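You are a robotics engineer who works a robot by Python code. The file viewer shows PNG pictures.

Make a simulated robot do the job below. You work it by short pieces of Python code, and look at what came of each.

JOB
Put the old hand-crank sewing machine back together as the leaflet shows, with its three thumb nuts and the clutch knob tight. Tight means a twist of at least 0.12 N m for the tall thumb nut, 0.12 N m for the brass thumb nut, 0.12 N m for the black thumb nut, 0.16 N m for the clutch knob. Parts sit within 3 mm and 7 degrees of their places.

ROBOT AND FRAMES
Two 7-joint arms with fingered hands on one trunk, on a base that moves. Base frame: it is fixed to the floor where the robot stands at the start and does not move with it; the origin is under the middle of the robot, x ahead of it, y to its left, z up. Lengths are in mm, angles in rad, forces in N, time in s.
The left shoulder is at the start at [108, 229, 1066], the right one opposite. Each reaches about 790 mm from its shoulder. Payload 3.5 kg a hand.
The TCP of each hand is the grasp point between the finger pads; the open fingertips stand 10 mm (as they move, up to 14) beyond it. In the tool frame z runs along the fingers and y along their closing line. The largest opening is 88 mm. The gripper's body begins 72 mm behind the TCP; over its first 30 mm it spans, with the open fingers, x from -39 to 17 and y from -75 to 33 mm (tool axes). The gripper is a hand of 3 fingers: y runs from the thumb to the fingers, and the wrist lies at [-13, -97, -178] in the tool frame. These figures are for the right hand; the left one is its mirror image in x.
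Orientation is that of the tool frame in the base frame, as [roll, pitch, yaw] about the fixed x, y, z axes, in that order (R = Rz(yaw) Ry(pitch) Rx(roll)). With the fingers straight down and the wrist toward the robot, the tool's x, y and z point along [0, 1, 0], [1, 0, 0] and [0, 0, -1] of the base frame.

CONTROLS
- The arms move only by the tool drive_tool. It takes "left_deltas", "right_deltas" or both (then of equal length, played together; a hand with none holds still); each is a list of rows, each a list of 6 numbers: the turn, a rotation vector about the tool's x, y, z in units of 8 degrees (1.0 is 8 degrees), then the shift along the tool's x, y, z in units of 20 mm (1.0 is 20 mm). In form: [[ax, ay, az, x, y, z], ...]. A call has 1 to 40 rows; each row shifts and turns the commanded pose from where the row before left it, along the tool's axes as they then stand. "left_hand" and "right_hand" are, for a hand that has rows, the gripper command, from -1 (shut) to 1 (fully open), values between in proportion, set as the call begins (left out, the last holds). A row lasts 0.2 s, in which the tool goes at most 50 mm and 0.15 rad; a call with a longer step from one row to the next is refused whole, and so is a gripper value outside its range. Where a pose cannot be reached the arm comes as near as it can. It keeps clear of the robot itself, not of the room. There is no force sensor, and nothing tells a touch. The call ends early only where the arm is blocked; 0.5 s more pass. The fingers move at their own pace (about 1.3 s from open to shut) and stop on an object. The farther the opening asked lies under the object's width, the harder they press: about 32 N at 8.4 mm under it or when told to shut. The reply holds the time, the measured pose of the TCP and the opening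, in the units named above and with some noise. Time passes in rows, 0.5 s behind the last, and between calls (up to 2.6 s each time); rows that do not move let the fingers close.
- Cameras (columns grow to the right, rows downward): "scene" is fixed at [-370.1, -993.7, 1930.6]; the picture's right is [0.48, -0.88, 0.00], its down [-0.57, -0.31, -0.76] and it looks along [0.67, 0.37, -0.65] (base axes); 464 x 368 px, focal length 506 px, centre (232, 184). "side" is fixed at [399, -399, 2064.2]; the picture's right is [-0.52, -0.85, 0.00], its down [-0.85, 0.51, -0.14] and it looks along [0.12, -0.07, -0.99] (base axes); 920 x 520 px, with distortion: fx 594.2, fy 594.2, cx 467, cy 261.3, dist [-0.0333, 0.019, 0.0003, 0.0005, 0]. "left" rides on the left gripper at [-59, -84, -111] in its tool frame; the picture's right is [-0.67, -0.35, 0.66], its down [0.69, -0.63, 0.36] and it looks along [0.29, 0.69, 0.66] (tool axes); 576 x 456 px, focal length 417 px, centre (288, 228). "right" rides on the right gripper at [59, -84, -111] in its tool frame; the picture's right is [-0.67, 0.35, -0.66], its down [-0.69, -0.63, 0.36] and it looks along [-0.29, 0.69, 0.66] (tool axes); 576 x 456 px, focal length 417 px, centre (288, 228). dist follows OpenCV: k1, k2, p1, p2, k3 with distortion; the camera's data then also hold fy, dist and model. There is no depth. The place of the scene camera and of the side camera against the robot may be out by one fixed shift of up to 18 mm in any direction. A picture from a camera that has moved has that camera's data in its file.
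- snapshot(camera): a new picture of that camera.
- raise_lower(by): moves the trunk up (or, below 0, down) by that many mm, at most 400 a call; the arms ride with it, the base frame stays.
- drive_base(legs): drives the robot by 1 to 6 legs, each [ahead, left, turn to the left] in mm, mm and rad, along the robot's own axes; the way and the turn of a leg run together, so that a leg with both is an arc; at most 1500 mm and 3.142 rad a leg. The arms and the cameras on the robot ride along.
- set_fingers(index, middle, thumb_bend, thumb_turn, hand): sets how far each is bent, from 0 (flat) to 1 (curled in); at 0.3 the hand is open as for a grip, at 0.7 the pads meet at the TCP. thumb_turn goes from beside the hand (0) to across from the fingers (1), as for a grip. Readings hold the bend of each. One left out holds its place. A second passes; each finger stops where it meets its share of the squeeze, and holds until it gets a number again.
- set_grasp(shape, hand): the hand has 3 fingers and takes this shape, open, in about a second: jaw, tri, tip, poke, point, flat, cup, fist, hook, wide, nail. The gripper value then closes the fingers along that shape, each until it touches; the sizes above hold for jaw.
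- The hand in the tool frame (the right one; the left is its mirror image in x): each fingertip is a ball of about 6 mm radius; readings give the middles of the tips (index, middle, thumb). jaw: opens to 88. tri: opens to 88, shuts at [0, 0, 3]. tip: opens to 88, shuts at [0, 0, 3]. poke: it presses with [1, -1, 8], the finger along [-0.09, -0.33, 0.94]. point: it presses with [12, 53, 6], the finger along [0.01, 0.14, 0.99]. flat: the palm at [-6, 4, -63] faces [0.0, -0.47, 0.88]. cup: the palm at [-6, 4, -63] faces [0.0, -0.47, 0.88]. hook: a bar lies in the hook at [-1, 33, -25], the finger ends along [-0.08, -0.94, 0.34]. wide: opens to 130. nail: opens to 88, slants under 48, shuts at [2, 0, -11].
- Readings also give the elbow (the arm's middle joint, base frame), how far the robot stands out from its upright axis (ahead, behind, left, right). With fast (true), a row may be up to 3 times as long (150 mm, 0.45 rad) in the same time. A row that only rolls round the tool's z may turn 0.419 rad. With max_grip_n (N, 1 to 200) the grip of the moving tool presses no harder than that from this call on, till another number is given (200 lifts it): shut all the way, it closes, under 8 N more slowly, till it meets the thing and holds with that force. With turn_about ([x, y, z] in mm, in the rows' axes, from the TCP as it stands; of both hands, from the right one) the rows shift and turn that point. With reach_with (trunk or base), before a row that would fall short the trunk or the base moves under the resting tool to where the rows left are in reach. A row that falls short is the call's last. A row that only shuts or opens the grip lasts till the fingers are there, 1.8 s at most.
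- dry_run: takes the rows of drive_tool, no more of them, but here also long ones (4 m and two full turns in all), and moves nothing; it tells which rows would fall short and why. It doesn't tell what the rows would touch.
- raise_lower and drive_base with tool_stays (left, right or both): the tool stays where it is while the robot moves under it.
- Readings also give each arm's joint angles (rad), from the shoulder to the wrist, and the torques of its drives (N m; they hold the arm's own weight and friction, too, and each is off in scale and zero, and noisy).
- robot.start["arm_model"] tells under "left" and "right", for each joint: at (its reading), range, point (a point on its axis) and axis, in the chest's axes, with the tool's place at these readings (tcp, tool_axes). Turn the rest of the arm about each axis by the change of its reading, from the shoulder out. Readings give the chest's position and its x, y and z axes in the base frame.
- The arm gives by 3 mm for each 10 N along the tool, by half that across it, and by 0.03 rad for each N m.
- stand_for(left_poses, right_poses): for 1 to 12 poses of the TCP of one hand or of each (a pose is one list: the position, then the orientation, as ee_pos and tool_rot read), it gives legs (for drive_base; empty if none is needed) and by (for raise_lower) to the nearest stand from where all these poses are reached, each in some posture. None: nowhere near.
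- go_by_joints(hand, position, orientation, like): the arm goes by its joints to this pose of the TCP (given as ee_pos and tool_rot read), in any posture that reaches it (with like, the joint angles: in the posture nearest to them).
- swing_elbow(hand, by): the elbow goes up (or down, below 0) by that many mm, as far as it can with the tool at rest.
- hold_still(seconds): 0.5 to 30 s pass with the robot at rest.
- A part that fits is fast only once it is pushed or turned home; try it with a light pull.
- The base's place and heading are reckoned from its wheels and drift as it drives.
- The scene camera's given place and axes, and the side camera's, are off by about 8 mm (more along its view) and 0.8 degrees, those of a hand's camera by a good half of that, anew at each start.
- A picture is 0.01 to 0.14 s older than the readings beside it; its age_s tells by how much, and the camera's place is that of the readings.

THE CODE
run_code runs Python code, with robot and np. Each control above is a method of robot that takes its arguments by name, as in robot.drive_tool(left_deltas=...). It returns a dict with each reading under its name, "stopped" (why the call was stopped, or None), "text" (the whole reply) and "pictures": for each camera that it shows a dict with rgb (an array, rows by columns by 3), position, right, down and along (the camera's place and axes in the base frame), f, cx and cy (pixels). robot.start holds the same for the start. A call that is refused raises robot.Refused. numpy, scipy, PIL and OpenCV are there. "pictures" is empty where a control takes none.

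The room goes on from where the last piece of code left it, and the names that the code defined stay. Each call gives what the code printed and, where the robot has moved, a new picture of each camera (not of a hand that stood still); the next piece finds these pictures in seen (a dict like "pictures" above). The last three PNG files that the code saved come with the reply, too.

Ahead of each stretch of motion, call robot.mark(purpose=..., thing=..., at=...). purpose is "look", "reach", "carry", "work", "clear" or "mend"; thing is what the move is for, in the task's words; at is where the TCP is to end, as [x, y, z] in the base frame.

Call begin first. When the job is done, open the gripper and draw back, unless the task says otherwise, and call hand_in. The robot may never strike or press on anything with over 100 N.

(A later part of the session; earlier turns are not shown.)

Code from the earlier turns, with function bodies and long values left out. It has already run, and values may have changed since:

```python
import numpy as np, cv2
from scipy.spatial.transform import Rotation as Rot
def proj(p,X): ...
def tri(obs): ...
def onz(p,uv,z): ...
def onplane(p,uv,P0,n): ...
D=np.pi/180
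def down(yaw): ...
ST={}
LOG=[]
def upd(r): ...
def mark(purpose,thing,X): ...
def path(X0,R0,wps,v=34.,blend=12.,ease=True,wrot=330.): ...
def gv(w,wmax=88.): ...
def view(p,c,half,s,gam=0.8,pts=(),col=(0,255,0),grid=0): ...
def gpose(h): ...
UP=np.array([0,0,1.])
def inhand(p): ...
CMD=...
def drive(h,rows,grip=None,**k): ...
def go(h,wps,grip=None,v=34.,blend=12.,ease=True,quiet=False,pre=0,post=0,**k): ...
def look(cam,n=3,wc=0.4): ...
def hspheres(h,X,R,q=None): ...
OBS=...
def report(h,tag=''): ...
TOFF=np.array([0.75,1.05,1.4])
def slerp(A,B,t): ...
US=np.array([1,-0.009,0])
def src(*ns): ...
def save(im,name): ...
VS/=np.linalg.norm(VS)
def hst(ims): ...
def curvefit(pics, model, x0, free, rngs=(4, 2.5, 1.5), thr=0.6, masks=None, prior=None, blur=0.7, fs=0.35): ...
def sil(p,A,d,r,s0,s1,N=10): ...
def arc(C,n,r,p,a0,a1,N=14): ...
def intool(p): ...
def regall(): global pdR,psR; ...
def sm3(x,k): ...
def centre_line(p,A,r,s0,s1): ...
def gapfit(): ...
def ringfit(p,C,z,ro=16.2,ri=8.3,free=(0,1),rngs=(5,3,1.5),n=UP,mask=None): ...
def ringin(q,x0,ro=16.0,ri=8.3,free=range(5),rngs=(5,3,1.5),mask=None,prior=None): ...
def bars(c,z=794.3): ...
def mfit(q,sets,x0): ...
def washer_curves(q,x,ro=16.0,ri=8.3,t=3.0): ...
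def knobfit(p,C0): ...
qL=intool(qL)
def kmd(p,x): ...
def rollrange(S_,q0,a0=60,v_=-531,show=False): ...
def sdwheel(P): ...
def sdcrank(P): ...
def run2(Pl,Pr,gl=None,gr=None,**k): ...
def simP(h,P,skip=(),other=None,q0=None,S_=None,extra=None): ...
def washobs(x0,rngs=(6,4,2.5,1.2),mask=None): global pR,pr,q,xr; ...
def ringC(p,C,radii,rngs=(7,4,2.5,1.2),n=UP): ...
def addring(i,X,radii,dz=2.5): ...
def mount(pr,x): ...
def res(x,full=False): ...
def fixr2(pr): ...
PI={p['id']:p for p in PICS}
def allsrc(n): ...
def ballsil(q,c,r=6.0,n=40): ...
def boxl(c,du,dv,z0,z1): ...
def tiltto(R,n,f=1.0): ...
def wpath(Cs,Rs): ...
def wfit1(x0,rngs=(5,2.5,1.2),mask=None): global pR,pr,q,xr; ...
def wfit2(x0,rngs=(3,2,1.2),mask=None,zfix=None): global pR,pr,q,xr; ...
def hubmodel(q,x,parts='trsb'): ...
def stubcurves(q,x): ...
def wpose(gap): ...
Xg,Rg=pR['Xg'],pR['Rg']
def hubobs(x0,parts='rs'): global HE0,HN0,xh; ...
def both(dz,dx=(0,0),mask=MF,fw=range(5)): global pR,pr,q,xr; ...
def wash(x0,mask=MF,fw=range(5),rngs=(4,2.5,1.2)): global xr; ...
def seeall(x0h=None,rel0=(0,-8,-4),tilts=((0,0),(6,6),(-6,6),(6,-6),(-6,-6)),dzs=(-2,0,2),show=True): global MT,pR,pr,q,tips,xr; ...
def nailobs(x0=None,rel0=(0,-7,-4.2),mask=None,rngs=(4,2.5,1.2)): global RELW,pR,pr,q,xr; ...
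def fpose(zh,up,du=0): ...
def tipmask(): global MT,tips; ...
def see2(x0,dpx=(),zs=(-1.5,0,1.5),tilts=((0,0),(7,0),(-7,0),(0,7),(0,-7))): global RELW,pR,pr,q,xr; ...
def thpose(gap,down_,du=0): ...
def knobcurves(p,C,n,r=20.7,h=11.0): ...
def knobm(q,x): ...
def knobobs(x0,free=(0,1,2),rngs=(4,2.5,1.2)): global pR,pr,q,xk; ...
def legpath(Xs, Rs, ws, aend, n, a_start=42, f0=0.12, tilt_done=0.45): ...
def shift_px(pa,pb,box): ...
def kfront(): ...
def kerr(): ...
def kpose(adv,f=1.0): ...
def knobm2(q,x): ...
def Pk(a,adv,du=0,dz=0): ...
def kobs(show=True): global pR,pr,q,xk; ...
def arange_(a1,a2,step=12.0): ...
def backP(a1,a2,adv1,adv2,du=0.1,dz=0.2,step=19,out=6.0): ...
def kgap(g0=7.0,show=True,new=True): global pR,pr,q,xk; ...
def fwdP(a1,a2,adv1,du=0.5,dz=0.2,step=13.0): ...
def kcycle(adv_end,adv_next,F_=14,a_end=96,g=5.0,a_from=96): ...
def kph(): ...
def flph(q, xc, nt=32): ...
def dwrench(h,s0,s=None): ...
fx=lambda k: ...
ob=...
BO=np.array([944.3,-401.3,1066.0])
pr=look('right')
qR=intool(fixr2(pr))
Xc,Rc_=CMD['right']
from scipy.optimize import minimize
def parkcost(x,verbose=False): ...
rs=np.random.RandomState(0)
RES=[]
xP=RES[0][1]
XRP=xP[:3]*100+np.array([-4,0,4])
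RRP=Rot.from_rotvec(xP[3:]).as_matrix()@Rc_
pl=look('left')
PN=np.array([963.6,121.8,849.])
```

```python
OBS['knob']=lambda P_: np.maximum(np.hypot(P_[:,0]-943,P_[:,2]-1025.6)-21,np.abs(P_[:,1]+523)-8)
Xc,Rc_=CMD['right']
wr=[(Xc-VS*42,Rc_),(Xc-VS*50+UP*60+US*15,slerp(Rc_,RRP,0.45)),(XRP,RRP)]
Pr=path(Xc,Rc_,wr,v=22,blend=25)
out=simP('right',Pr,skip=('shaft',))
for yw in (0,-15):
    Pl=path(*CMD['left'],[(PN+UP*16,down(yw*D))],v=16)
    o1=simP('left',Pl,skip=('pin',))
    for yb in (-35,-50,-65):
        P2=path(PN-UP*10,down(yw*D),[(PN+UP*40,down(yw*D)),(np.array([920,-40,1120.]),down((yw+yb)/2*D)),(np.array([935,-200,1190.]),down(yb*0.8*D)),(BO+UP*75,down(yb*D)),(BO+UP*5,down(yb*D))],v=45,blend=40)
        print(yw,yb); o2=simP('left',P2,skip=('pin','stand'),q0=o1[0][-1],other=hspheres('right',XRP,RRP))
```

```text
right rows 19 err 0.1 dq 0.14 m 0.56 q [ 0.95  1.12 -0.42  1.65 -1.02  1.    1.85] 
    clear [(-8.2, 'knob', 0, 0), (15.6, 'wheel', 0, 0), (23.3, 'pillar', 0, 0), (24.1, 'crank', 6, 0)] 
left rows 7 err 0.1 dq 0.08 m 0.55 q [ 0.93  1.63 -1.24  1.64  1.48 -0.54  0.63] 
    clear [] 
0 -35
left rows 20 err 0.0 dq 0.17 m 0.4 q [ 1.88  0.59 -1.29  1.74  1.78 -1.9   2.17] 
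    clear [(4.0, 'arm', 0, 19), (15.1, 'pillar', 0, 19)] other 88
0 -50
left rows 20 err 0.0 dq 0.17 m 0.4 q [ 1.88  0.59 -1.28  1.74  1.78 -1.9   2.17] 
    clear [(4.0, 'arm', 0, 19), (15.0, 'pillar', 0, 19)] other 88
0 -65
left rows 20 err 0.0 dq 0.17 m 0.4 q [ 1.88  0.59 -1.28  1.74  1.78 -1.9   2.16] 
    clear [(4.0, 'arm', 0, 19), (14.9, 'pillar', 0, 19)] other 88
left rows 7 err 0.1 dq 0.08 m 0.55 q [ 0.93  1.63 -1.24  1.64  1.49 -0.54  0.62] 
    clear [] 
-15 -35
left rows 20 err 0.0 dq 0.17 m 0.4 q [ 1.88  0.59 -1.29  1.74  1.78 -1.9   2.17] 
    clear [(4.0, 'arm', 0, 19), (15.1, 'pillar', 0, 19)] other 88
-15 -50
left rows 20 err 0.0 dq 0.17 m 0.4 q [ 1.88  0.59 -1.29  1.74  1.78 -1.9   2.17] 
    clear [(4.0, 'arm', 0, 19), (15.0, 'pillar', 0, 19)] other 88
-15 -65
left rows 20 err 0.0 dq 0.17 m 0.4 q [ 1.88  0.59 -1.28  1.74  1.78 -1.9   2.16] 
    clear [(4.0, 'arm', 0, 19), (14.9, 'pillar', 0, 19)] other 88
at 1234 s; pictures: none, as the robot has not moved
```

```python
print(down(90).round(2))
for yw in (0,-15):
    Pl=path(*CMD['left'],[(PN+UP*16,down(yw))],v=16)
    o1=simP('left',Pl,skip=('pin',))
    for yb in (-25,-40,-55,-70):
        P2=path(PN-UP*10,down(yw),[(PN+UP*40,down(yw)),(np.array([920,-40,1120.]),down((yw+yb)/2)),(np.array([935,-200,1190.]),down(yb*0.8)),(BO+UP*75,down(yb)),(BO+UP*15,down(yb))],v=45,blend=40)
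        print(yw,yb); o2=simP('left',P2,skip=('pin','stand'),q0=o1[0][-1],other=hspheres('right',XRP,RRP))
```

```text
[[-1.  0.  0.]
 [ 0.  1.  0.]
 [ 0.  0. -1.]]
left rows 7 err 0.1 dq 0.08 m 0.55 q [ 0.93  1.63 -1.24  1.64  1.48 -0.54  0.63] 
    clear [] 
0 -25
left rows 20 err 0.0 dq 0.14 m 0.45 q [ 1.79  0.68 -1.18  1.78  1.69 -1.63  1.6 ] 
    clear [(13.1, 'arm', 0, 19), (15.5, 'pillar', 0, 19)] other 83
0 -40
left rows 20 err 0.0 dq 0.13 m 0.48 q [ 1.74  0.72 -1.13  1.76  1.72 -1.48  1.23] 
    clear [(12.6, 'arm', 0, 19), (12.9, 'pillar', 0, 19)] other 76
0 -55
left rows 20 err 0.0 dq 0.13 m 0.52 q [ 1.7   0.73 -1.09  1.71  1.83 -1.37  0.84] 
    clear [(10.6, 'pillar', 0, 19), (12.0, 'arm', 0, 19)] other 71
0 -70
left rows 20 err 0.0 dq 0.13 m 0.51 q [ 1.67  0.72 -1.06  1.62  2.   -1.35  0.45] 
    clear [(9.0, 'pillar', 0, 19), (11.6, 'arm', 0, 19)] other 68
left rows 8 err 0.2 dq 0.2 m 0.55 q [ 0.9   1.62 -1.2   1.54  2.   -0.53 -0.1 ] 
    clear [] 
-15 -25
left rows 20 err 0.0 dq 0.17 m 0.48 q [ 1.81  0.69 -1.2   1.78  1.7  -1.61  1.6 ] 
    clear [(13.1, 'arm', 0, 19), (15.5, 'pillar', 0, 19)] other 83
-15 -40
left rows 20 err 0.0 dq 0.14 m 0.52 q [ 1.75  0.73 -1.15  1.76  1.72 -1.46  1.22] 
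    clear [(12.6, 'arm', 0, 19), (12.9, 'pillar', 0, 19)] other 76
-15 -55
left rows 20 err 0.0 dq 0.13 m 0.57 q [ 1.71  0.74 -1.11  1.71  1.83 -1.36  0.83] 
    clear [(10.6, 'pillar', 0, 19), (12.0, 'arm', 0, 19)] other 71
-15 -70
left rows 20 err 0.0 dq 0.13 m 0.49 q [ 1.67  0.72 -1.07  1.62  2.   -1.34  0.45] 
    clear [(9.0, 'pillar', 0, 19), (11.6, 'arm', 0, 19)] other 68
at 1234 s; pictures: none, as the robot has not moved
```

```python
Pl=path(*CMD['left'],[(PN+UP*14,down(0))],v=8)
mark('reach','spool pin',PN-UP*10)
upd(robot.set_grasp(shape='tri',hand='left'))
print(len(Pl),len(Pr))
r=run2(Pl,Pr,gl=gv(24),gr=gv(52))
pl=look('left'); pr=look('right'); pR=fixr2(pr)
print(ST['left_fingertips'],ST['left_width'])
save(hst([view(pl,proj(pl,PN-UP*20).ravel(),(90,80),5,gam=0.7,pts=[np.array([PN,PN-UP*46])]),view(pR,proj(pR,BO).ravel(),(50,50),8,gam=0.5,pts=[np.array([BO])])]),'a.png')
```

```text
12 19
left t 1239.1 cmd [963.6 121.8 863. ] rd [-0.   0.6 -0.7] G [-1.4  0.7 -1.2] rot [-0.1  0.1  0.1] w 24.9 F [ 0.8 -0.3 -0.9] t567 [ 0.02 -0.03 -0.02]
     elb [ 609.  165. 1178.] q [ 0.91  1.64 -1.23  1.65  1.48 -0.53  0.62]
right t 1239.1 cmd [ 983.4 -525.6 1138. ] rd [ 0.8 -0.5  0.3] G [1.4 1.  1.7] rot [ 0.  -0.1 -0.1] w 53.2 tq [10.73, 8.22, 5.74, 1.7, 0.33, -0.15, 0.1]
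     elb [ 692. -836. 1089.] q [ 0.95  1.11 -0.41  1.67 -1.05  0.99  1.88]
[[-8.1, 18.0, 2.8], [6.7, 17.8, 2.9], [-1.2, -18.1, 1.3]] 24.9
at 1239 s; pictures: scene, right, left, side, a.png
```

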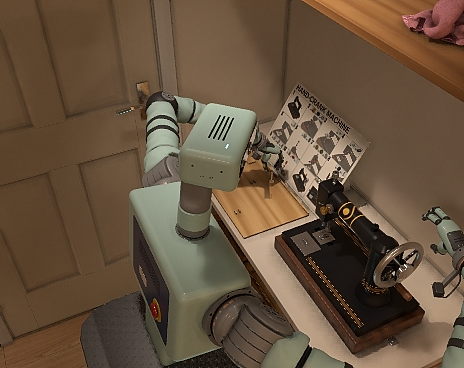

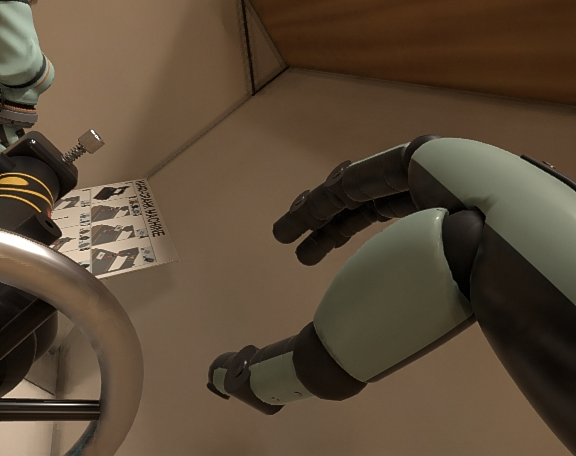

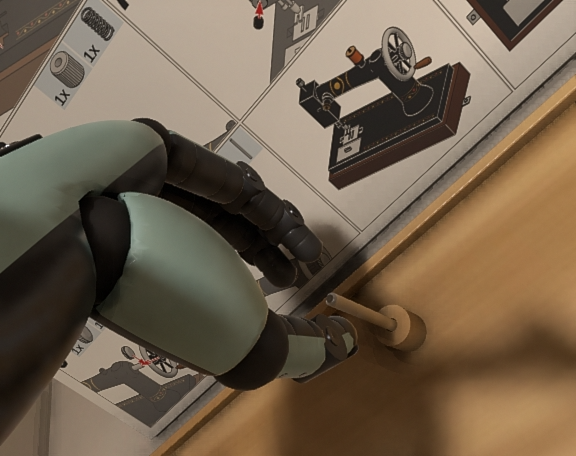

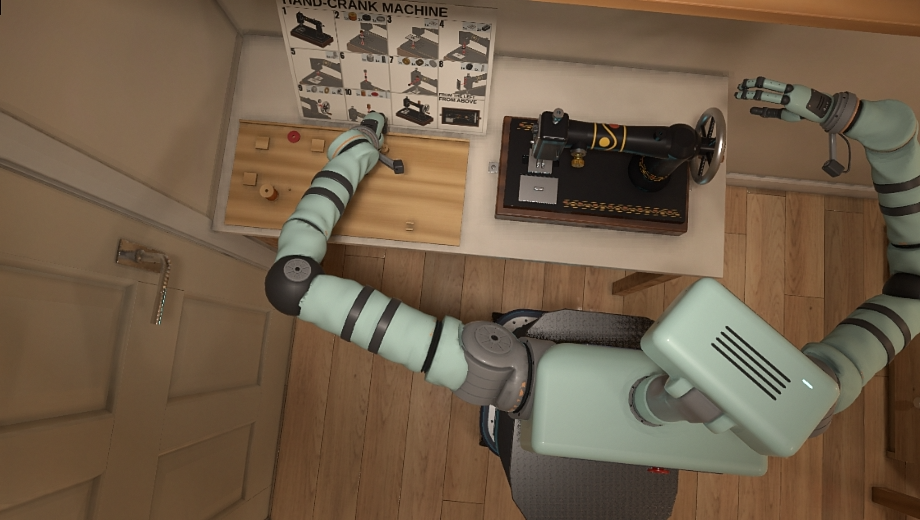

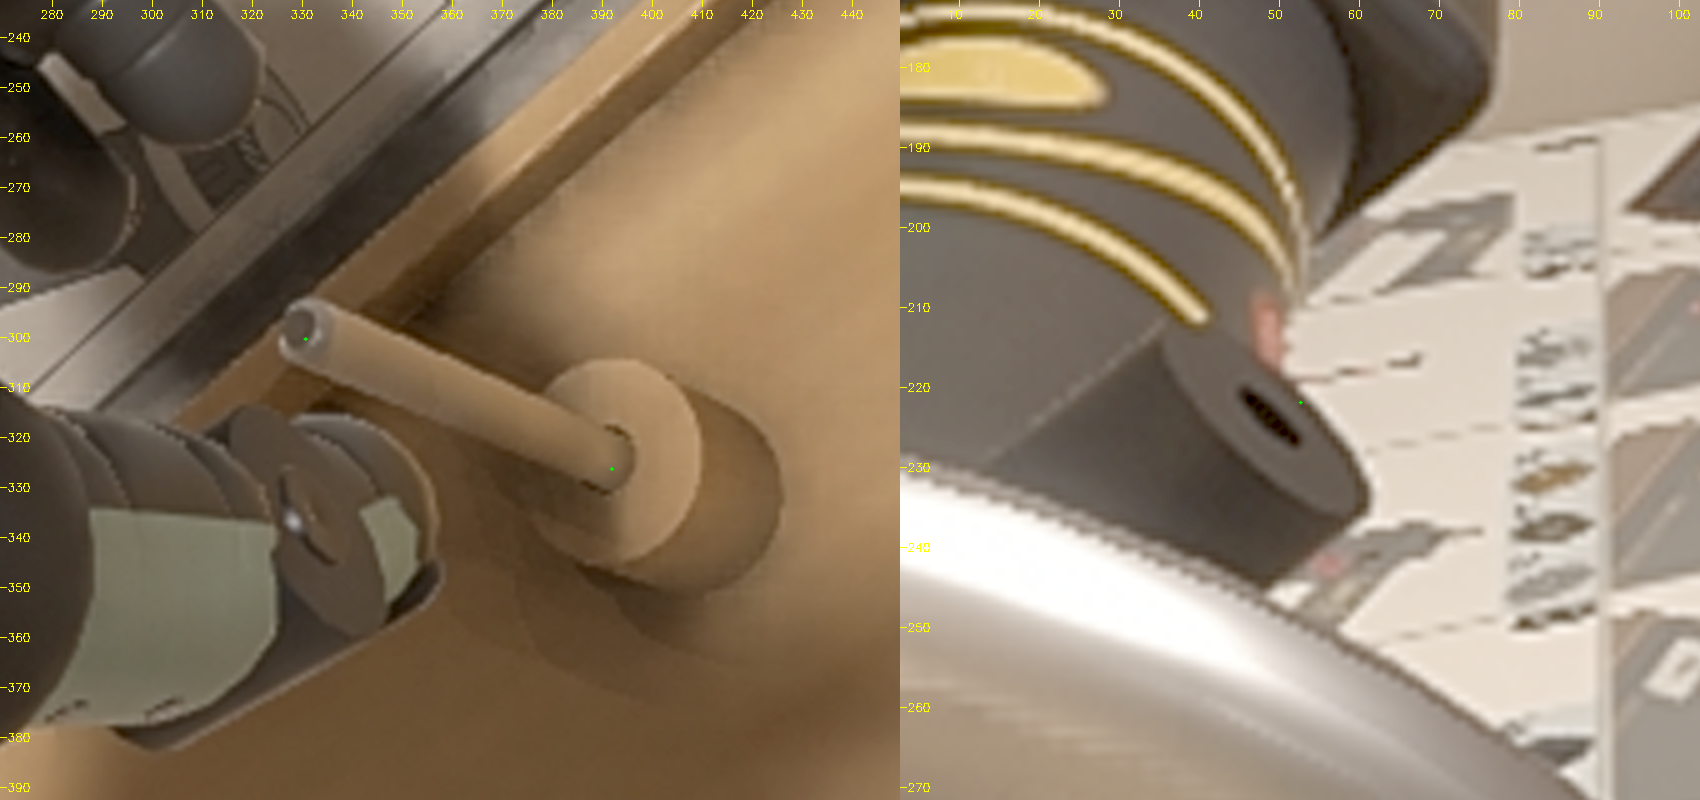

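```python
print(onz(pl,(330.0,299.0),849),onz(pl,(391.2,324.3),803),gpose('left')[0])
print(tri([(PI[pl['id']-1] if PI[pl['id']-1]['cam']=='left' else PI[pl['id']-2],(277.2,301.0)),(pl,(330.0,299.0)),(PI[55],(242.5,113.5))]))
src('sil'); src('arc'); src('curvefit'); print(TOFF)
Xg,Rg=gpose('left'); print('pin top in tool',Rg.T@(onz(pl,(330.0,299.0),849)-Xg))
qL=inhand(pl); print(onplane(qL,(330.0,299.0),np.array([0,0,Xg[2]-849]),UP))
```

```text
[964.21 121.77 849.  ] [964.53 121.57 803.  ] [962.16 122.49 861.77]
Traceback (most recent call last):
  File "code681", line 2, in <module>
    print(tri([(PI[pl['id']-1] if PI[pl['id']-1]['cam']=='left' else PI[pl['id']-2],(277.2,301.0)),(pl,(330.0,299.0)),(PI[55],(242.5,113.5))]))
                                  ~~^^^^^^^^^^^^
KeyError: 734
at 1239 s; pictures: none, as the robot has not moved
```

```python
ks=[k for k in PI if PI[k]['cam']=='left']; print(ks[-4:],pl['id'])
print(tri([(PI[ks[-2]],(277.2,301.0)),(pl,(330.0,299.0)),(PI[55],(242.5,113.5))]))
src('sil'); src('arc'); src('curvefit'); print(TOFF)
Xg,Rg=gpose('left'); print('pin top in tool',Rg.T@(onz(pl,(330.0,299.0),849)-Xg))
qL=inhand(pl); print(onplane(qL,(330.0,299.0),np.array([0,0,Xg[2]-849]),UP))
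```

```text
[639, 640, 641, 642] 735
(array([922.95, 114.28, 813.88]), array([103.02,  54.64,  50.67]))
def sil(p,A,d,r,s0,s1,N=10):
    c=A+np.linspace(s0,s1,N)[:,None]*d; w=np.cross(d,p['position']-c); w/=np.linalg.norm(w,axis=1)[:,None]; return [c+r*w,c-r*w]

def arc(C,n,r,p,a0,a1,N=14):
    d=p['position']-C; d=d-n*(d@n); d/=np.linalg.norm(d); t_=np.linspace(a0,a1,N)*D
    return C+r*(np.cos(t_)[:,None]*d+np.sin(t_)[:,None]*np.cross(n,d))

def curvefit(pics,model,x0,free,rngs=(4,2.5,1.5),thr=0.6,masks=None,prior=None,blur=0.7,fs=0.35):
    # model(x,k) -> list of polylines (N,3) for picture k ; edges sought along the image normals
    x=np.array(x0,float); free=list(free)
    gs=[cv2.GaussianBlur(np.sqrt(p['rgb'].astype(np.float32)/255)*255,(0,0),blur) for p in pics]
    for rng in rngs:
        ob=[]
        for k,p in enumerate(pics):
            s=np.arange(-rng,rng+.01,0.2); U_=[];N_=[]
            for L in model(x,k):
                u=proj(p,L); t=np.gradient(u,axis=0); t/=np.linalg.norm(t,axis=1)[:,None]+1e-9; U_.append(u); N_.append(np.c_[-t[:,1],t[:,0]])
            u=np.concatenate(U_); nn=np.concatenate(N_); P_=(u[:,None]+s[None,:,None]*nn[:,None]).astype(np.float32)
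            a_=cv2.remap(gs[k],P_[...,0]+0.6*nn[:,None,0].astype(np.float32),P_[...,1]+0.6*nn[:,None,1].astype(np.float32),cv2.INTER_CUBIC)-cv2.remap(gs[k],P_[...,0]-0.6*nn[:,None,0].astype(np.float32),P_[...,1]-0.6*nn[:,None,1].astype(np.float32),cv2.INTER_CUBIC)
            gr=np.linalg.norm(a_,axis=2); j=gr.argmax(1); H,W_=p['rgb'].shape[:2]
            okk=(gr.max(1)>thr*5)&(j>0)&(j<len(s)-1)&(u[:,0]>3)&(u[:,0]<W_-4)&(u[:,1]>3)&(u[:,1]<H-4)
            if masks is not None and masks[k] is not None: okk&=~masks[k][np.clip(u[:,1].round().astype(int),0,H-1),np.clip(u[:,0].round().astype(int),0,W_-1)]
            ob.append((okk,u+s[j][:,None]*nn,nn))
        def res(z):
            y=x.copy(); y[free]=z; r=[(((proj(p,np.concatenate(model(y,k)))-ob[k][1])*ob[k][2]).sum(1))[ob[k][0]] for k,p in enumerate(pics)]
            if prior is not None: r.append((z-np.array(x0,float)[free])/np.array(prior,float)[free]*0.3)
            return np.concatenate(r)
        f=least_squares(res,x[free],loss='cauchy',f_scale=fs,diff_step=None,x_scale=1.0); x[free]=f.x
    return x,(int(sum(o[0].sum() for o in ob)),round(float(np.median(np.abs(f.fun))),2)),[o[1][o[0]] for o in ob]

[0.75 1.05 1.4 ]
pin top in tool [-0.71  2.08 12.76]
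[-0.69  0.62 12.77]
at 1239 s; pictures: none, as the robot has not moved
```

```python
mark('reach','spool pin',np.array([963.2,121.0,835.5]))
go('left',[(np.array([963.2,121.0,835.5]),down(0))],grip=gv(16),v=8)
pl=look('left'); qL=inhand(pl); Xg,Rg=gpose('left'); print(ST['left_fingertips'],ST['left_width'])
zt=Xg[2]-803
C0=np.array([-0.5,1,zt])
def pinm(x,k): 
    d=np.array([x[2]*D,x[3]*D,1.]); d/=np.linalg.norm(d); A=np.array([x[0],x[1],zt]); return sil(qL,A,d,x[4],-22,-2)+[arc(np.array([x[5],x[6],zt]),np.array([0,0,-1.]),x[7],qL,40,320,30)]
x_,st_,E=curvefit([qL],pinm,[0,1,0,0,2.5,0,1,9.8],[5,6,7],rngs=(5,3,1.5))
print(x_.round(2),st_)
save(hst([view(qL,(320,300),(80,70),6,gam=0.7,pts=[np.concatenate(pinm(np.r_[x_[5:7],x_[2:]],0))])]),'a.png')
```

```text
left t 1240.7 cmd [963.2 121.  835.5] rd [-0.3  0.1  0.3] G [-0.7  0.3 -1.4] rot [-0.1  0.1  0.1] w 16.5 F [ 3.  -0.1 -3.6] t567 [-0.02 -0.02  0.02]
     elb [ 622.  160. 1164.] q [ 0.87  1.59 -1.24  1.61  1.41 -0.48  0.65]
[[-7.0, 13.8, 4.3], [7.6, 14.1, 3.7], [0.2, -13.8, 1.8]] 16.5
[0.   1.   0.   0.   2.5  0.32 0.99 9.57] (37, 0.5)
at 1241 s; pictures: scene, left, side, a.png
```

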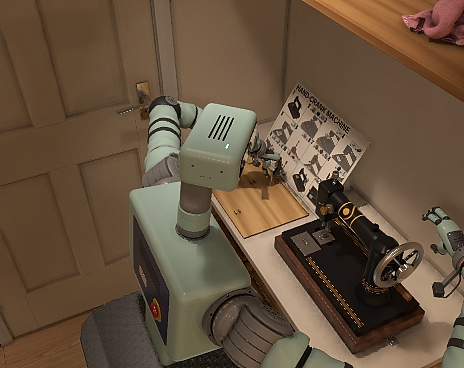

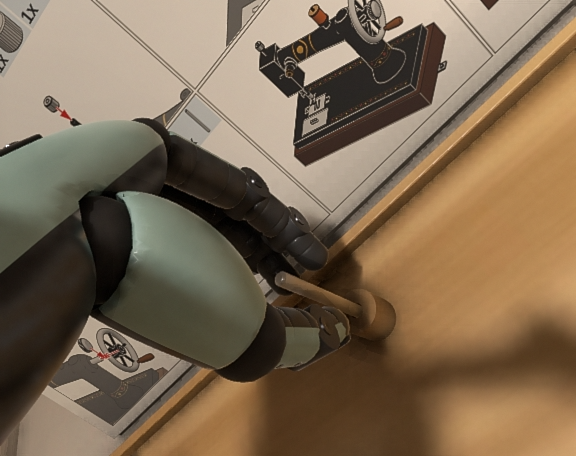

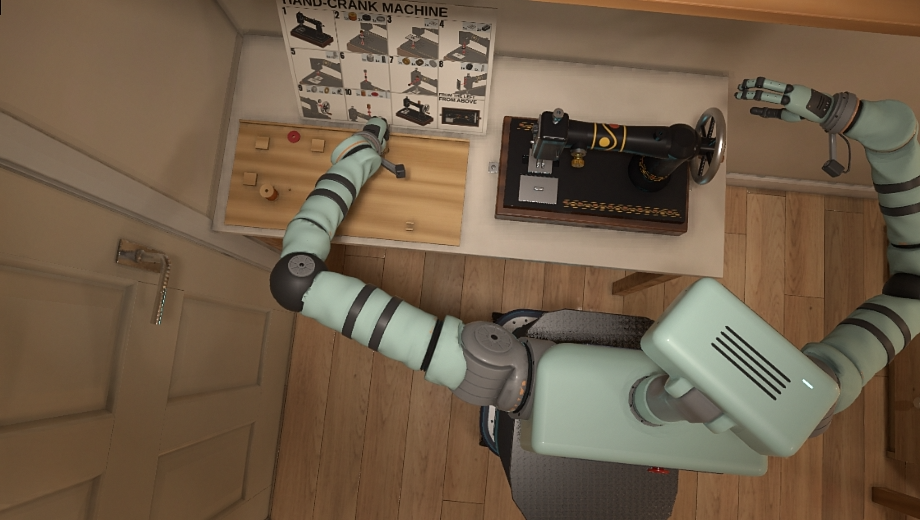

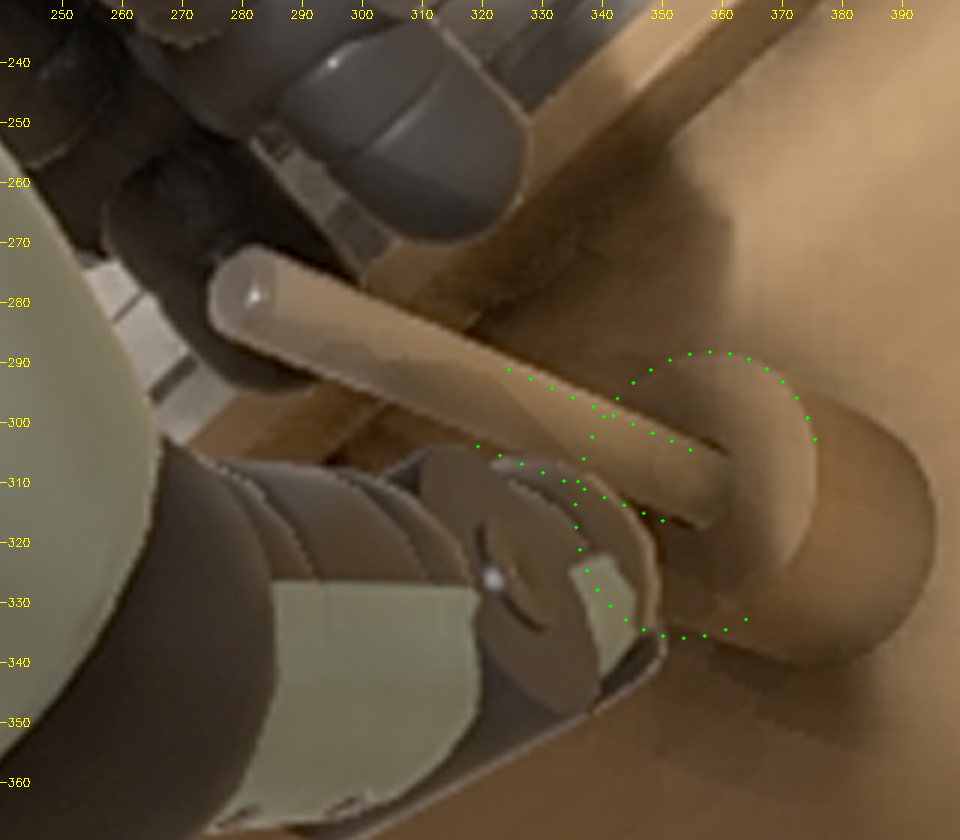

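```python
r=drive('left',[[0]*6],-1,max_grip_n=6); report('left')
pl=look('left'); qL=inhand(pl); print(ST['left_fingertips'],ST['left_width'])
save(hst([view(qL,(320,300),(80,70),6,gam=0.7,pts=[np.concatenate(pinm(np.r_[x_[5:7],x_[2:]],0))])]),'a.png')
```

```text
left t 1242.2 cmd [963.2 121.  835.5] rd [-0.4  0.4  0.4] G [-0.8  0.5 -1.2] rot [-0.1  0.1  0.1] w 0.0 F [ 0.8  0.3 -1.8] t567 [0.01 0.12 0.04]
[[-6.9, -0.9, 1.4], [6.8, 2.1, 1.7], [0.4, -3.6, 1.4]] 0.0
at 1242 s; pictures: scene, left, side, a.png
```

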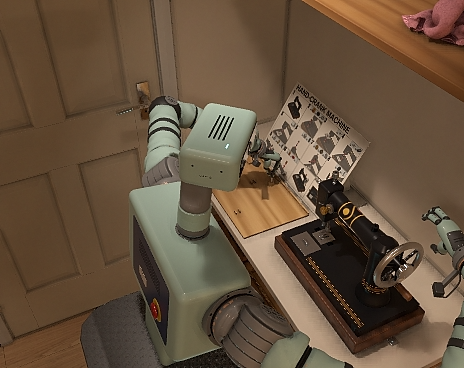

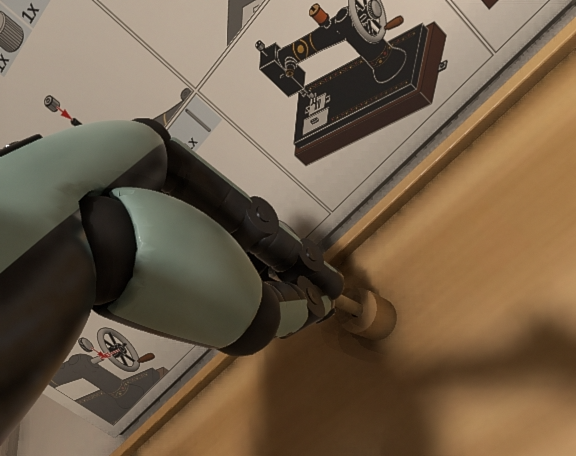

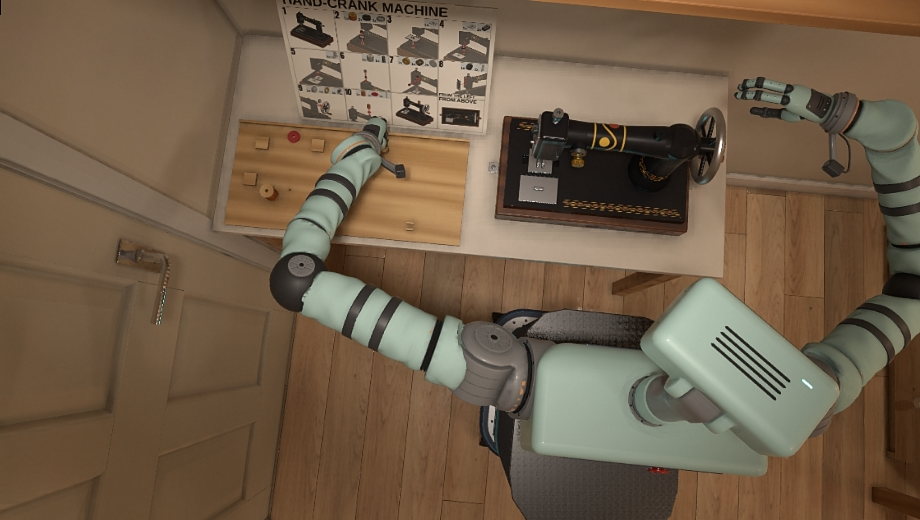

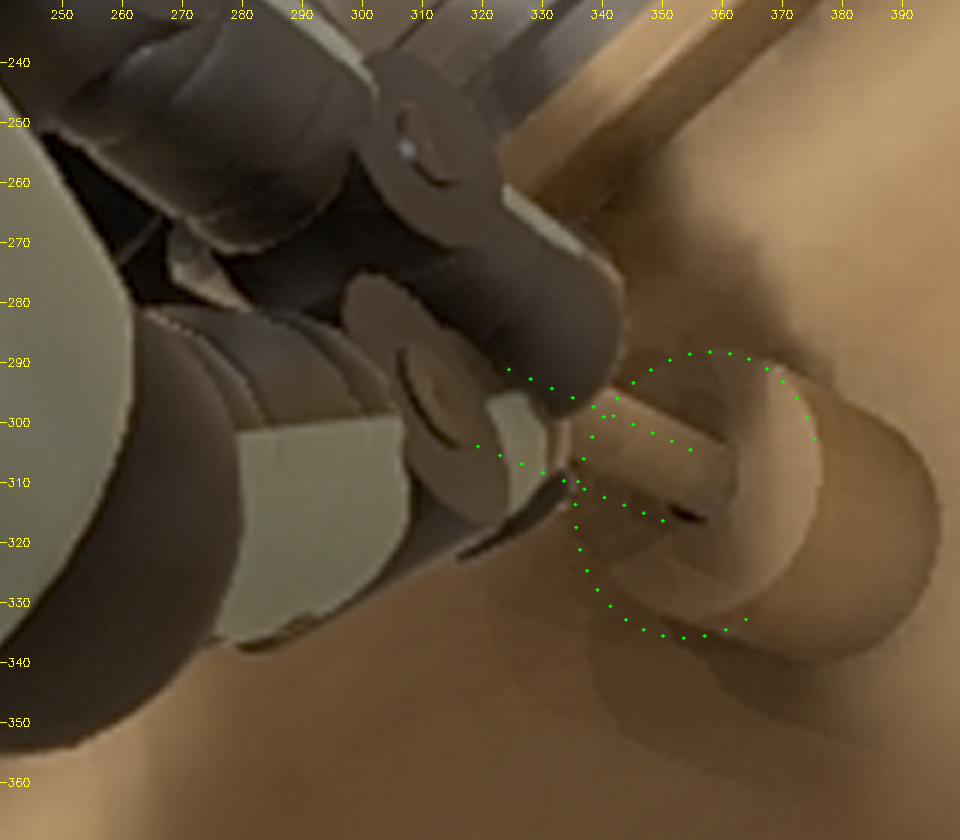

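```python
seenk=set()
for s in LOG:
    for h in('left','right'):
        if h+'_bend' not in s or h+'_fingertips' not in s: continue
        sh=s.get(h+'_shape'); key=(h,sh,tuple(s[h+'_bend']))
        if key in seenk: continue
        seenk.add(key)
        if sh not in('tri','nail','tip','jaw') or (sh in('tri','jaw') and s[h+'_width']<20) or (sh=='tip' and s[h+'_width']<8): print(s['clock'],h,sh,s[h+'_bend'],s[h+'_fingertips'],s[h+'_width'])
```

```text
6, 9.3, 2.9], [8.0, 13.4, 3.3], [0.2, -9.3, 3.8]] 7.6
370.1 left tri [0.66, 0.65, 0.67, 1.0] [[-7.1, 10.0, 3.1], [6.8, 10.9, 3.2], [-0.5, -10.6, 3.6]] 7.8
375.7 left tri [0.7, 0.66, 0.67, 1.0] [[-10.4, 4.8, 3.2], [9.1, 11.5, 2.8], [0.3, -9.4, 2.1]] 5.8
380.1 left tri [0.68, 0.71, 0.82, 0.94] [[-9.3, 6.0, 3.2], [8.5, 3.6, 1.7], [-15.6, 9.5, -5.1]] 0.7
389.1 left tri [0.65, 0.65, 0.64, 1.0] [[-7.5, 11.0, 3.6], [7.1, 11.6, 3.4], [1.5, -11.2, 1.5]] 9.8
390.0 left tri [0.65, 0.68, 0.64, 1.0] [[-0.8, 11.4, 3.1], [11.3, 10.1, 2.1], [-2.2, -11.7, 1.8]] 11.1
398.1 left tip [0.65, 1.0, 0.64, 1.0] [[-1.0, 9.5, 2.8], [6.7, -2.8, -49.1], [-0.6, -11.7, 2.3]] 7.7
531.6 left tri [0.61, 0.63, 0.61, 1.0] [[-6.4, 15.0, 4.4], [7.4, 13.7, 2.3], [0.0, -15.3, 3.1]] 18.5
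542.4 left tri [0.62, 0.63, 0.61, 1.0] [[-7.0, 14.7, 3.4], [6.9, 13.4, 3.4], [0.0, -15.3, 3.1]] 17.6
545.3 left tri [0.63, 0.65, 0.61, 1.0] [[-7.7, 14.1, 3.6], [7.9, 12.1, 2.2], [-0.2, -17.5, 1.2]] 18.6
546.8 left tri [0.63, 0.66, 0.61, 1.0] [[-7.7, 14.1, 3.6], [7.9, 12.1, 2.2], [-0.2, -17.5, 1.2]] 18.6
547.4 left tri [0.62, 0.65, 0.61, 1.0] [[-7.7, 14.1, 3.6], [7.2, 11.2, 2.0], [-0.2, -15.9, 1.9]] 18.6
577.6 left tri [0.63, 0.61, 0.61, 1.0] [[-7.1, 12.8, 3.3], [6.8, 15.8, 3.0], [0.1, -15.8, 1.2]] 18.4
587.1 left tri [0.64, 0.62, 0.62, 1.0] [[-7.9, 11.5, 3.0], [7.7, 15.1, 2.9], [-1.5, -16.5, 2.5]] 16.8
603.1 left tri [0.68, 0.65, 0.65, 1.0] [[-6.3, 8.2, 3.9], [7.3, 12.8, 2.4], [-0.5, -13.9, 2.5]] 9.4
604.7 left tri [0.7, 0.65, 0.66, 1.0] [[-6.9, 6.1, 3.1], [7.6, 11.8, 4.3], [0.4, -12.5, 2.8]] 6.7
606.7 left tri [0.69, 0.66, 0.66, 1.0] [[-7.1, 5.4, 4.2], [8.2, 11.6, 2.5], [0.4, -12.5, 2.8]] 6.3
611.6 left tri [0.7, 0.65, 0.67, 1.0] [[-6.7, 7.5, 3.2], [7.4, 11.3, 4.7], [-1.2, -8.7, 1.8]] 6.0
614.8 left tri [0.64, 0.68, 0.65, 1.0] [[-8.1, 12.0, 2.8], [8.5, 8.5, 3.3], [0.0, -10.4, 2.1]] 11.1
616.3 left tri [0.65, 0.69, 0.65, 1.0] [[-7.3, 11.6, 2.6], [8.0, 8.4, 2.3], [0.0, -10.4, 2.1]] 10.9
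622.9 left tri [0.65, 0.7, 0.65, 1.0] [[-6.9, 10.7, 3.5], [8.0, 8.4, 2.3], [0.4, -12.4, 2.1]] 9.5
626.3 left tri [0.65, 0.7, 0.67, 1.0] [[-6.9, 10.7, 3.5], [8.0, 8.4, 2.3], [-0.1, -12.5, 3.2]] 7.4
639.0 left tri [0.64, 0.62, 0.64, 1.0] [[-6.6, 14.5, 3.1], [7.0, 15.0, 2.8], [-0.1, -12.9, 2.0]] 15.0
648.2 left tri [0.65, 0.62, 0.65, 1.0] [[-6.8, 11.1, 4.0], [7.4, 15.0, 3.4], [0.8, -13.0, 3.0]] 12.3
650.8 left tri [0.65, 0.63, 0.65, 1.0] [[-6.8, 11.1, 4.0], [7.4, 15.0, 3.4], [0.8, -13.0, 3.0]] 12.9
655.3 left tri [0.66, 0.62, 0.65, 1.0] [[-7.5, 9.5, 3.2], [7.0, 14.8, 3.4], [1.4, -12.8, 2.8]] 12.6
657.8 left tri [0.66, 0.61, 0.65, 1.0] [[-7.5, 9.5, 3.2], [6.7, 15.9, 4.2], [-1.0, -11.1, 3.2]] 12.3
665.3 left tri [0.62, 0.63, 0.62, 1.0] [[-6.9, 13.7, 3.7], [7.9, 13.3, 4.0], [-1.0, -15.9, 1.9]] 16.0
670.7 left tri [0.65, 0.63, 0.63, 1.0] [[-7.9, 11.5, 2.9], [9.2, 13.7, 3.5], [-1.4, -14.5, 1.1]] 15.2
677.0 left tri [0.63, 0.63, 0.63, 1.0] [[-7.0, 14.2, 3.0], [7.2, 14.7, 3.1], [-0.7, -13.7, 2.0]] 15.5
692.3 left tri [0.63, 0.63, 0.64, 1.0] [[-6.4, 12.4, 3.1], [8.3, 13.7, 3.1], [-0.3, -13.0, 2.2]] 15.5
698.5 left tri [0.63, 0.63, 0.61, 1.0] [[-7.0, 13.4, 3.2], [7.5, 14.2, 2.7], [0.3, -14.2, 2.5]] 19.0
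703.4 left tri [0.65, 0.62, 0.61, 1.0] [[-6.5, 12.6, 3.4], [7.5, 15.0, 2.8], [0.0, -13.9, 2.2]] 18.3
709.8 left tri [0.64, 0.64, 0.62, 1.0] [[-7.9, 12.4, 2.5], [7.5, 13.2, 3.9], [-0.5, -13.8, 2.1]] 16.8
714.6 left tri [0.65, 0.63, 0.62, 1.0] [[-7.2, 12.0, 2.9], [7.5, 14.2, 3.1], [0.8, -13.9, 2.3]] 16.1
721.5 left tri [0.61, 0.62, 0.62, 1.0] [[-6.5, 14.8, 3.0], [6.6, 14.4, 3.1], [-0.2, -15.0, 1.9]] 18.0
726.0 left tri [0.64, 0.63, 0.63, 1.0] [[-7.2, 12.4, 3.3], [7.8, 12.8, 2.5], [-0.4, -14.0, 2.7]] 15.3
732.1 left tri [0.63, 0.64, 0.61, 1.0] [[-8.7, 12.6, 3.9], [8.4, 12.9, 2.9], [0.0, -15.4, 2.1]] 16.3
736.5 left tri [0.66, 0.63, 0.62, 1.0] [[-7.2, 11.4, 2.4], [6.6, 12.9, 4.3], [-1.7, -13.7, 1.8]] 15.3
744.7 left tri [0.63, 0.65, 0.63, 1.0] [[-7.8, 12.5, 3.1], [8.3, 12.4, 3.3], [0.6, -13.2, 2.0]] 15.0
745.4 left tri [0.63, 0.64, 0.63, 1.0] [[-8.4, 12.4, 3.0], [8.3, 12.4, 3.3], [0.6, -13.2, 2.0]] 13.9
750.1 left tri [0.61, 0.65, 0.63, 1.0] [[-6.5, 15.0, 4.0], [8.6, 11.4, 2.6], [1.6, -12.2, 1.0]] 15.2
751.8 left tri [0.62, 0.65, 0.63, 1.0] [[-8.6, 13.2, 3.5], [8.6, 11.4, 2.6], [2.7, -11.7, 0.6]] 13.9
754.0 left tri [0.62, 0.65, 0.62, 1.0] [[-6.9, 13.3, 4.1], [8.6, 11.4, 2.6], [2.0, -12.5, 2.0]] 13.9
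754.5 left tri [0.63, 0.64, 0.62, 1.0] [[-8.2, 13.3, 3.8], [8.7, 13.4, 3.3], [3.0, -13.1, 1.5]] 13.8
864.8 left tri [0.64, 0.64, 0.63, 1.0] [[-7.0, 11.7, 2.8], [7.0, 12.5, 2.3], [0.0, -14.1, 2.7]] 13.5
865.3 left tri [0.65, 0.64, 0.63, 1.0] [[-7.0, 11.7, 2.8], [7.0, 12.5, 2.3], [0.6, -13.7, 2.5]] 13.4
873.4 left tri [0.65, 0.64, 0.64, 1.0] [[-6.6, 11.6, 3.4], [7.3, 12.8, 3.4], [-1.4, -13.2, 0.9]] 13.5
876.4 left tri [0.66, 0.64, 0.63, 1.0] [[-6.6, 11.6, 3.4], [7.6, 11.8, 3.5], [-0.4, -14.0, 1.5]] 13.5
879.6 left tri [0.67, 0.64, 0.63, 1.0] [[-8.2, 10.8, 2.9], [7.0, 11.8, 3.0], [-1.3, -12.6, 1.3]] 14.4
884.1 left tri [0.64, 0.64, 0.65, 1.0] [[-7.4, 12.8, 3.3], [8.1, 11.5, 4.4], [0.7, -13.1, 3.3]] 11.3
919.4 left tri [0.64, 0.65, 0.63, 1.0] [[-6.5, 12.2, 3.4], [7.6, 11.5, 2.3], [-1.3, -12.4, 2.7]] 14.7
926.5 left tri [0.64, 0.63, 0.64, 1.0] [[-5.7, 10.6, 4.5], [7.6, 13.3, 2.5], [0.0, -13.4, 1.9]] 12.2
931.6 left tri [0.64, 0.64, 0.64, 1.0] [[-7.4, 10.8, 3.4], [8.2, 12.5, 3.3], [1.3, -12.2, 1.8]] 13.2
940.1 left tri [0.66, 0.64, 0.64, 1.0] [[-8.8, 11.3, 3.5], [7.0, 12.9, 2.9], [-1.6, -11.9, 2.5]] 15.0
959.4 left tri [0.6, 0.67, 0.63, 1.0] [[-7.6, 16.4, 3.5], [8.1, 10.6, 3.2], [-0.7, -14.2, 2.7]] 14.1
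960.2 left tri [0.58, 0.7, 0.63, 1.0] [[-5.3, 18.5, 3.4], [7.6, 6.6, 1.6], [-0.7, -12.9, 1.6]] 13.9
987.5 right wide [0.14, 0.19, 0.0, 1.0] [[5.0, 69.6, -12.1], [-9.4, 65.9, -8.4], [-0.1, -69.9, -10.7]] 127.5
989.8 right wide [0.26, 0.25, 0.05, 0.98] [[4.8, 56.0, -1.6], [-9.2, 57.6, -0.3], [-0.1, -56.5, -1.4]] 101.1
990.7 right wide [0.33, 0.31, 0.37, 0.98] [[6.0, 49.3, 0.9], [-8.5, 49.0, 2.4], [0.0, -43.9, 2.1]] 92.8
991.6 right wide [0.32, 0.32, 0.36, 0.98] [[4.7, 47.7, 2.8], [-8.9, 48.4, 2.8], [0.3, -44.2, 3.0]] 79.2
992.8 right wide [0.57, 0.6, 0.67, 1.0] [[4.7, 18.6, 3.8], [-9.8, 16.9, 3.0], [0.1, -18.2, 2.8]] 13.8
994.1 right wide [0.57, 0.61, 0.63, 1.0] [[6.0, 19.6, 4.9], [-10.6, 16.1, 3.9], [0.0, -16.7, 3.2]] 12.3
995.1 right wide [0.56, 0.61, 0.63, 1.0] [[6.0, 20.4, 5.1], [-10.7, 15.1, 3.3], [1.1, -17.2, 3.2]] 12.8
998.7 right wide [0.57, 0.62, 0.62, 0.99] [[6.3, 18.5, 5.2], [-8.4, 15.0, 3.0], [4.3, -18.3, 3.9]] 13.7
1000.3 right wide [0.48, 0.48, 0.48, 0.99] [[5.3, 30.1, 2.8], [-8.9, 31.5, 3.0], [0.0, -30.8, 3.5]] 49.2
1067.9 right tri [0.65, 0.64, 0.62, 1.0] [[5.8, 13.1, 2.5], [-7.5, 12.9, 2.1], [1.0, -10.9, 0.7]] 19.7
1069.3 right tri [0.7, 0.71, 0.7, 1.0] [[7.7, 2.8, 2.7], [-7.2, 1.6, 2.6], [-0.2, -3.2, 2.2]] 0.1
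1104.8 right tri [0.64, 0.64, 0.65, 1.0] [[6.8, 13.4, 2.9], [-6.7, 12.3, 2.9], [0.1, -13.7, 3.3]] 13.3
1106.1 right tri [0.63, 0.64, 0.65, 1.0] [[8.0, 13.4, 2.9], [-7.3, 12.3, 3.4], [0.1, -13.7, 3.3]] 13.0
1107.4 right tri [0.64, 0.64, 0.64, 1.0] [[7.4, 11.9, 3.7], [-7.3, 12.3, 3.4], [-0.6, -13.9, 3.4]] 13.2
1108.9 right tri [0.63, 0.64, 0.62, 1.0] [[6.8, 13.5, 2.3], [-6.6, 13.0, 3.7], [0.8, -13.7, 1.5]] 15.4
1109.6 right tri [0.59, 0.72, 0.65, 1.0] [[7.6, 16.4, 4.0], [-6.6, 3.8, -1.0], [-0.7, -8.1, 0.6]] 12.5
1110.6 right tri [0.61, 0.61, 0.62, 1.0] [[8.4, 15.5, 2.6], [-6.7, 16.2, 3.1], [-0.1, -16.4, 2.9]] 19.0
1113.0 right tri [0.66, 0.66, 0.65, 1.0] [[7.0, 11.1, 3.0], [-8.2, 10.4, 1.9], [0.3, -8.5, 1.5]] 13.0
1132.4 right fingers [0.63, 0.96, 0.64, 1.0] [[-0.3, 16.1, -0.3], [-6.8, -2.7, -43.6], [-0.1, -8.4, 1.3]] 9.9
1133.7 right fingers [0.65, 0.96, 0.65, 1.0] [[5.4, 12.6, 3.6], [-6.8, -2.7, -43.6], [-0.1, -8.4, 1.3]] 6.1
1135.2 right fingers [0.64, 0.96, 0.64, 1.0] [[5.8, 12.0, 2.5], [-6.8, -2.7, -43.6], [0.1, -10.0, 1.0]] 7.7
1242.2 left tri [0.71, 0.72, 0.71, 1.0] [[-6.9, -0.9, 1.4], [6.8, 2.1, 1.7], [0.4, -3.6, 1.4]] 0.0
at 1242 s; pictures: none, as the robot has not moved
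```

```python
mark('mend','spool pin',CMD['left'][0])
r=drive('left',[[0]*6],gv(18),max_grip_n=6); report('left')
pl=look('left'); qL=inhand(pl); print(ST['left_fingertips'],ST['left_width'],ST['left_bend'])
save(hst([view(qL,(320,300),(80,70),6,gam=0.7,pts=[np.concatenate(pinm(np.r_[x_[5:7],x_[2:]],0))])]),'a.png')
```

```text
left t 1243.2 cmd [963.2 121.  835.5] rd [-0.1  0.1  0.6] G [-0.5  0.3 -1.1] rot [-0.1  0.1  0.1] w 19.0 F [ 2.6 -0.2 -2.8] t567 [ 0.01 -0.03 -0.01]
[[-8.6, 16.8, 2.6], [8.0, 16.5, 3.0], [0.5, -13.9, 2.3]] 19.0 [0.61, 0.61, 0.62, 1.0]
at 1243 s; pictures: scene, left, side, a.png
```

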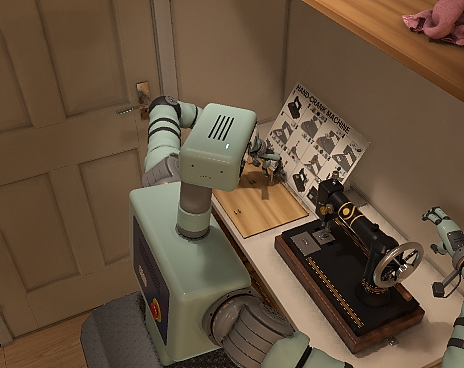

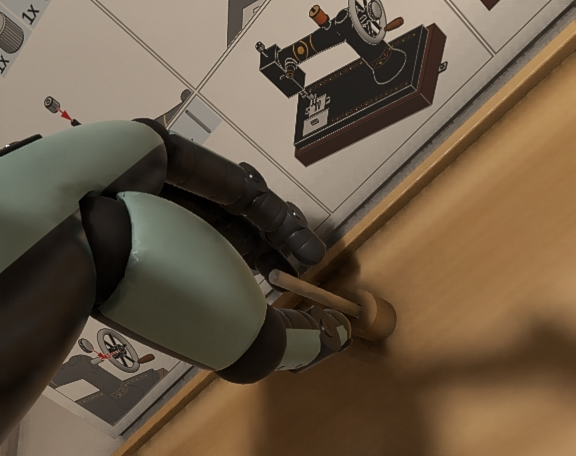

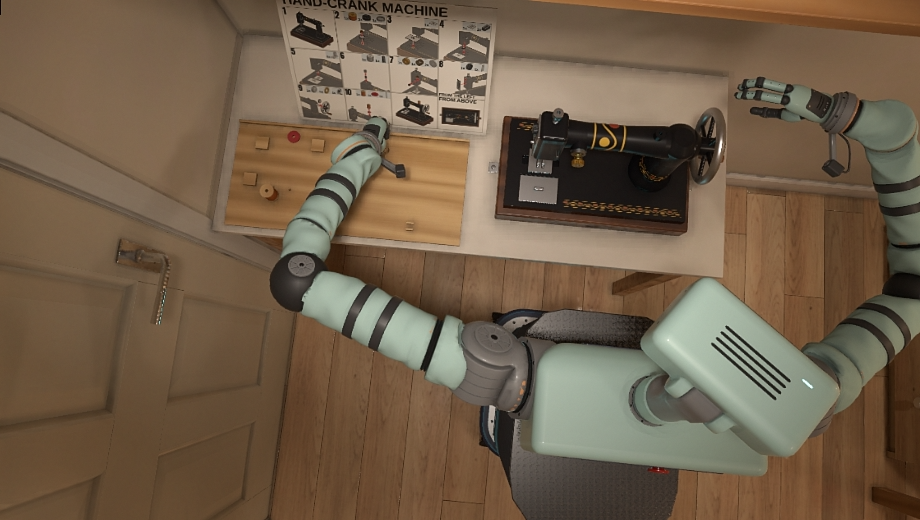

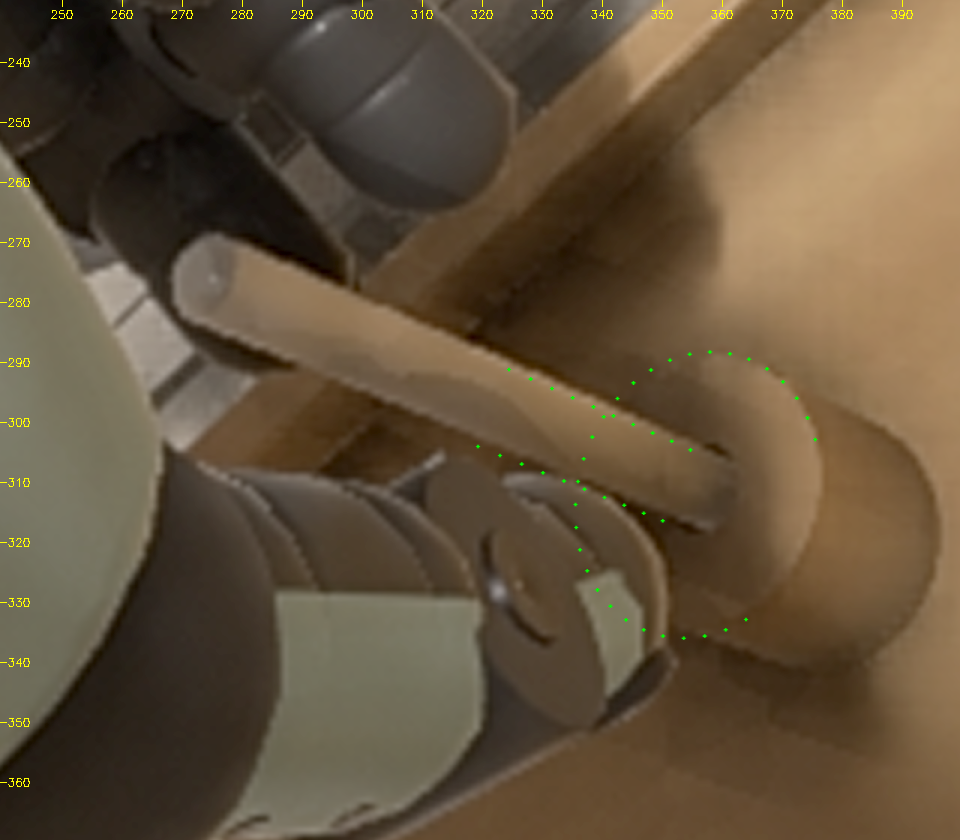

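```python
zt_=gpose('left')[0][2]-849
print(onplane(qL,(280,278),np.array([0,0,zt_]),UP),onplane(qL,(274,275.5),np.array([0,0,zt_]),UP),onplane(qL,(357,311),np.array([0,0,zt_+46]),UP))
mark('reach','spool pin',CMD['left'][0])
r=drive('left',[[0]*6],gv(1.0),max_grip_n=6); report('left')
pl=look('left'); qL=inhand(pl); print(ST['left_fingertips'],ST['left_width'],ST['left_bend'])
save(hst([view(qL,(320,300),(80,70),6,gam=0.7,pts=[np.concatenate(pinm(np.r_[x_[5:7],x_[2:]],0))])]),'a.png')
```

```text
[ -0.57   0.62 -14.6 ] [  1.08   3.28 -14.6 ] [-0.41  0.75 31.4 ]
left t 1244.5 cmd [963.2 121.  835.5] rd [-0.3  0.2  0.5] G [-0.7  0.4 -1.1] rot [-0.1  0.1  0.1] w 0.0 F [ 1.1  0.1 -1.5] t567 [0.03 0.05 0.04]
[[-7.1, 0.0, 3.1], [7.1, 1.5, 2.6], [0.3, -5.1, 1.8]] 0.0 [0.7, 0.71, 0.71, 1.0]
at 1245 s; pictures: scene, left, side, a.png
```

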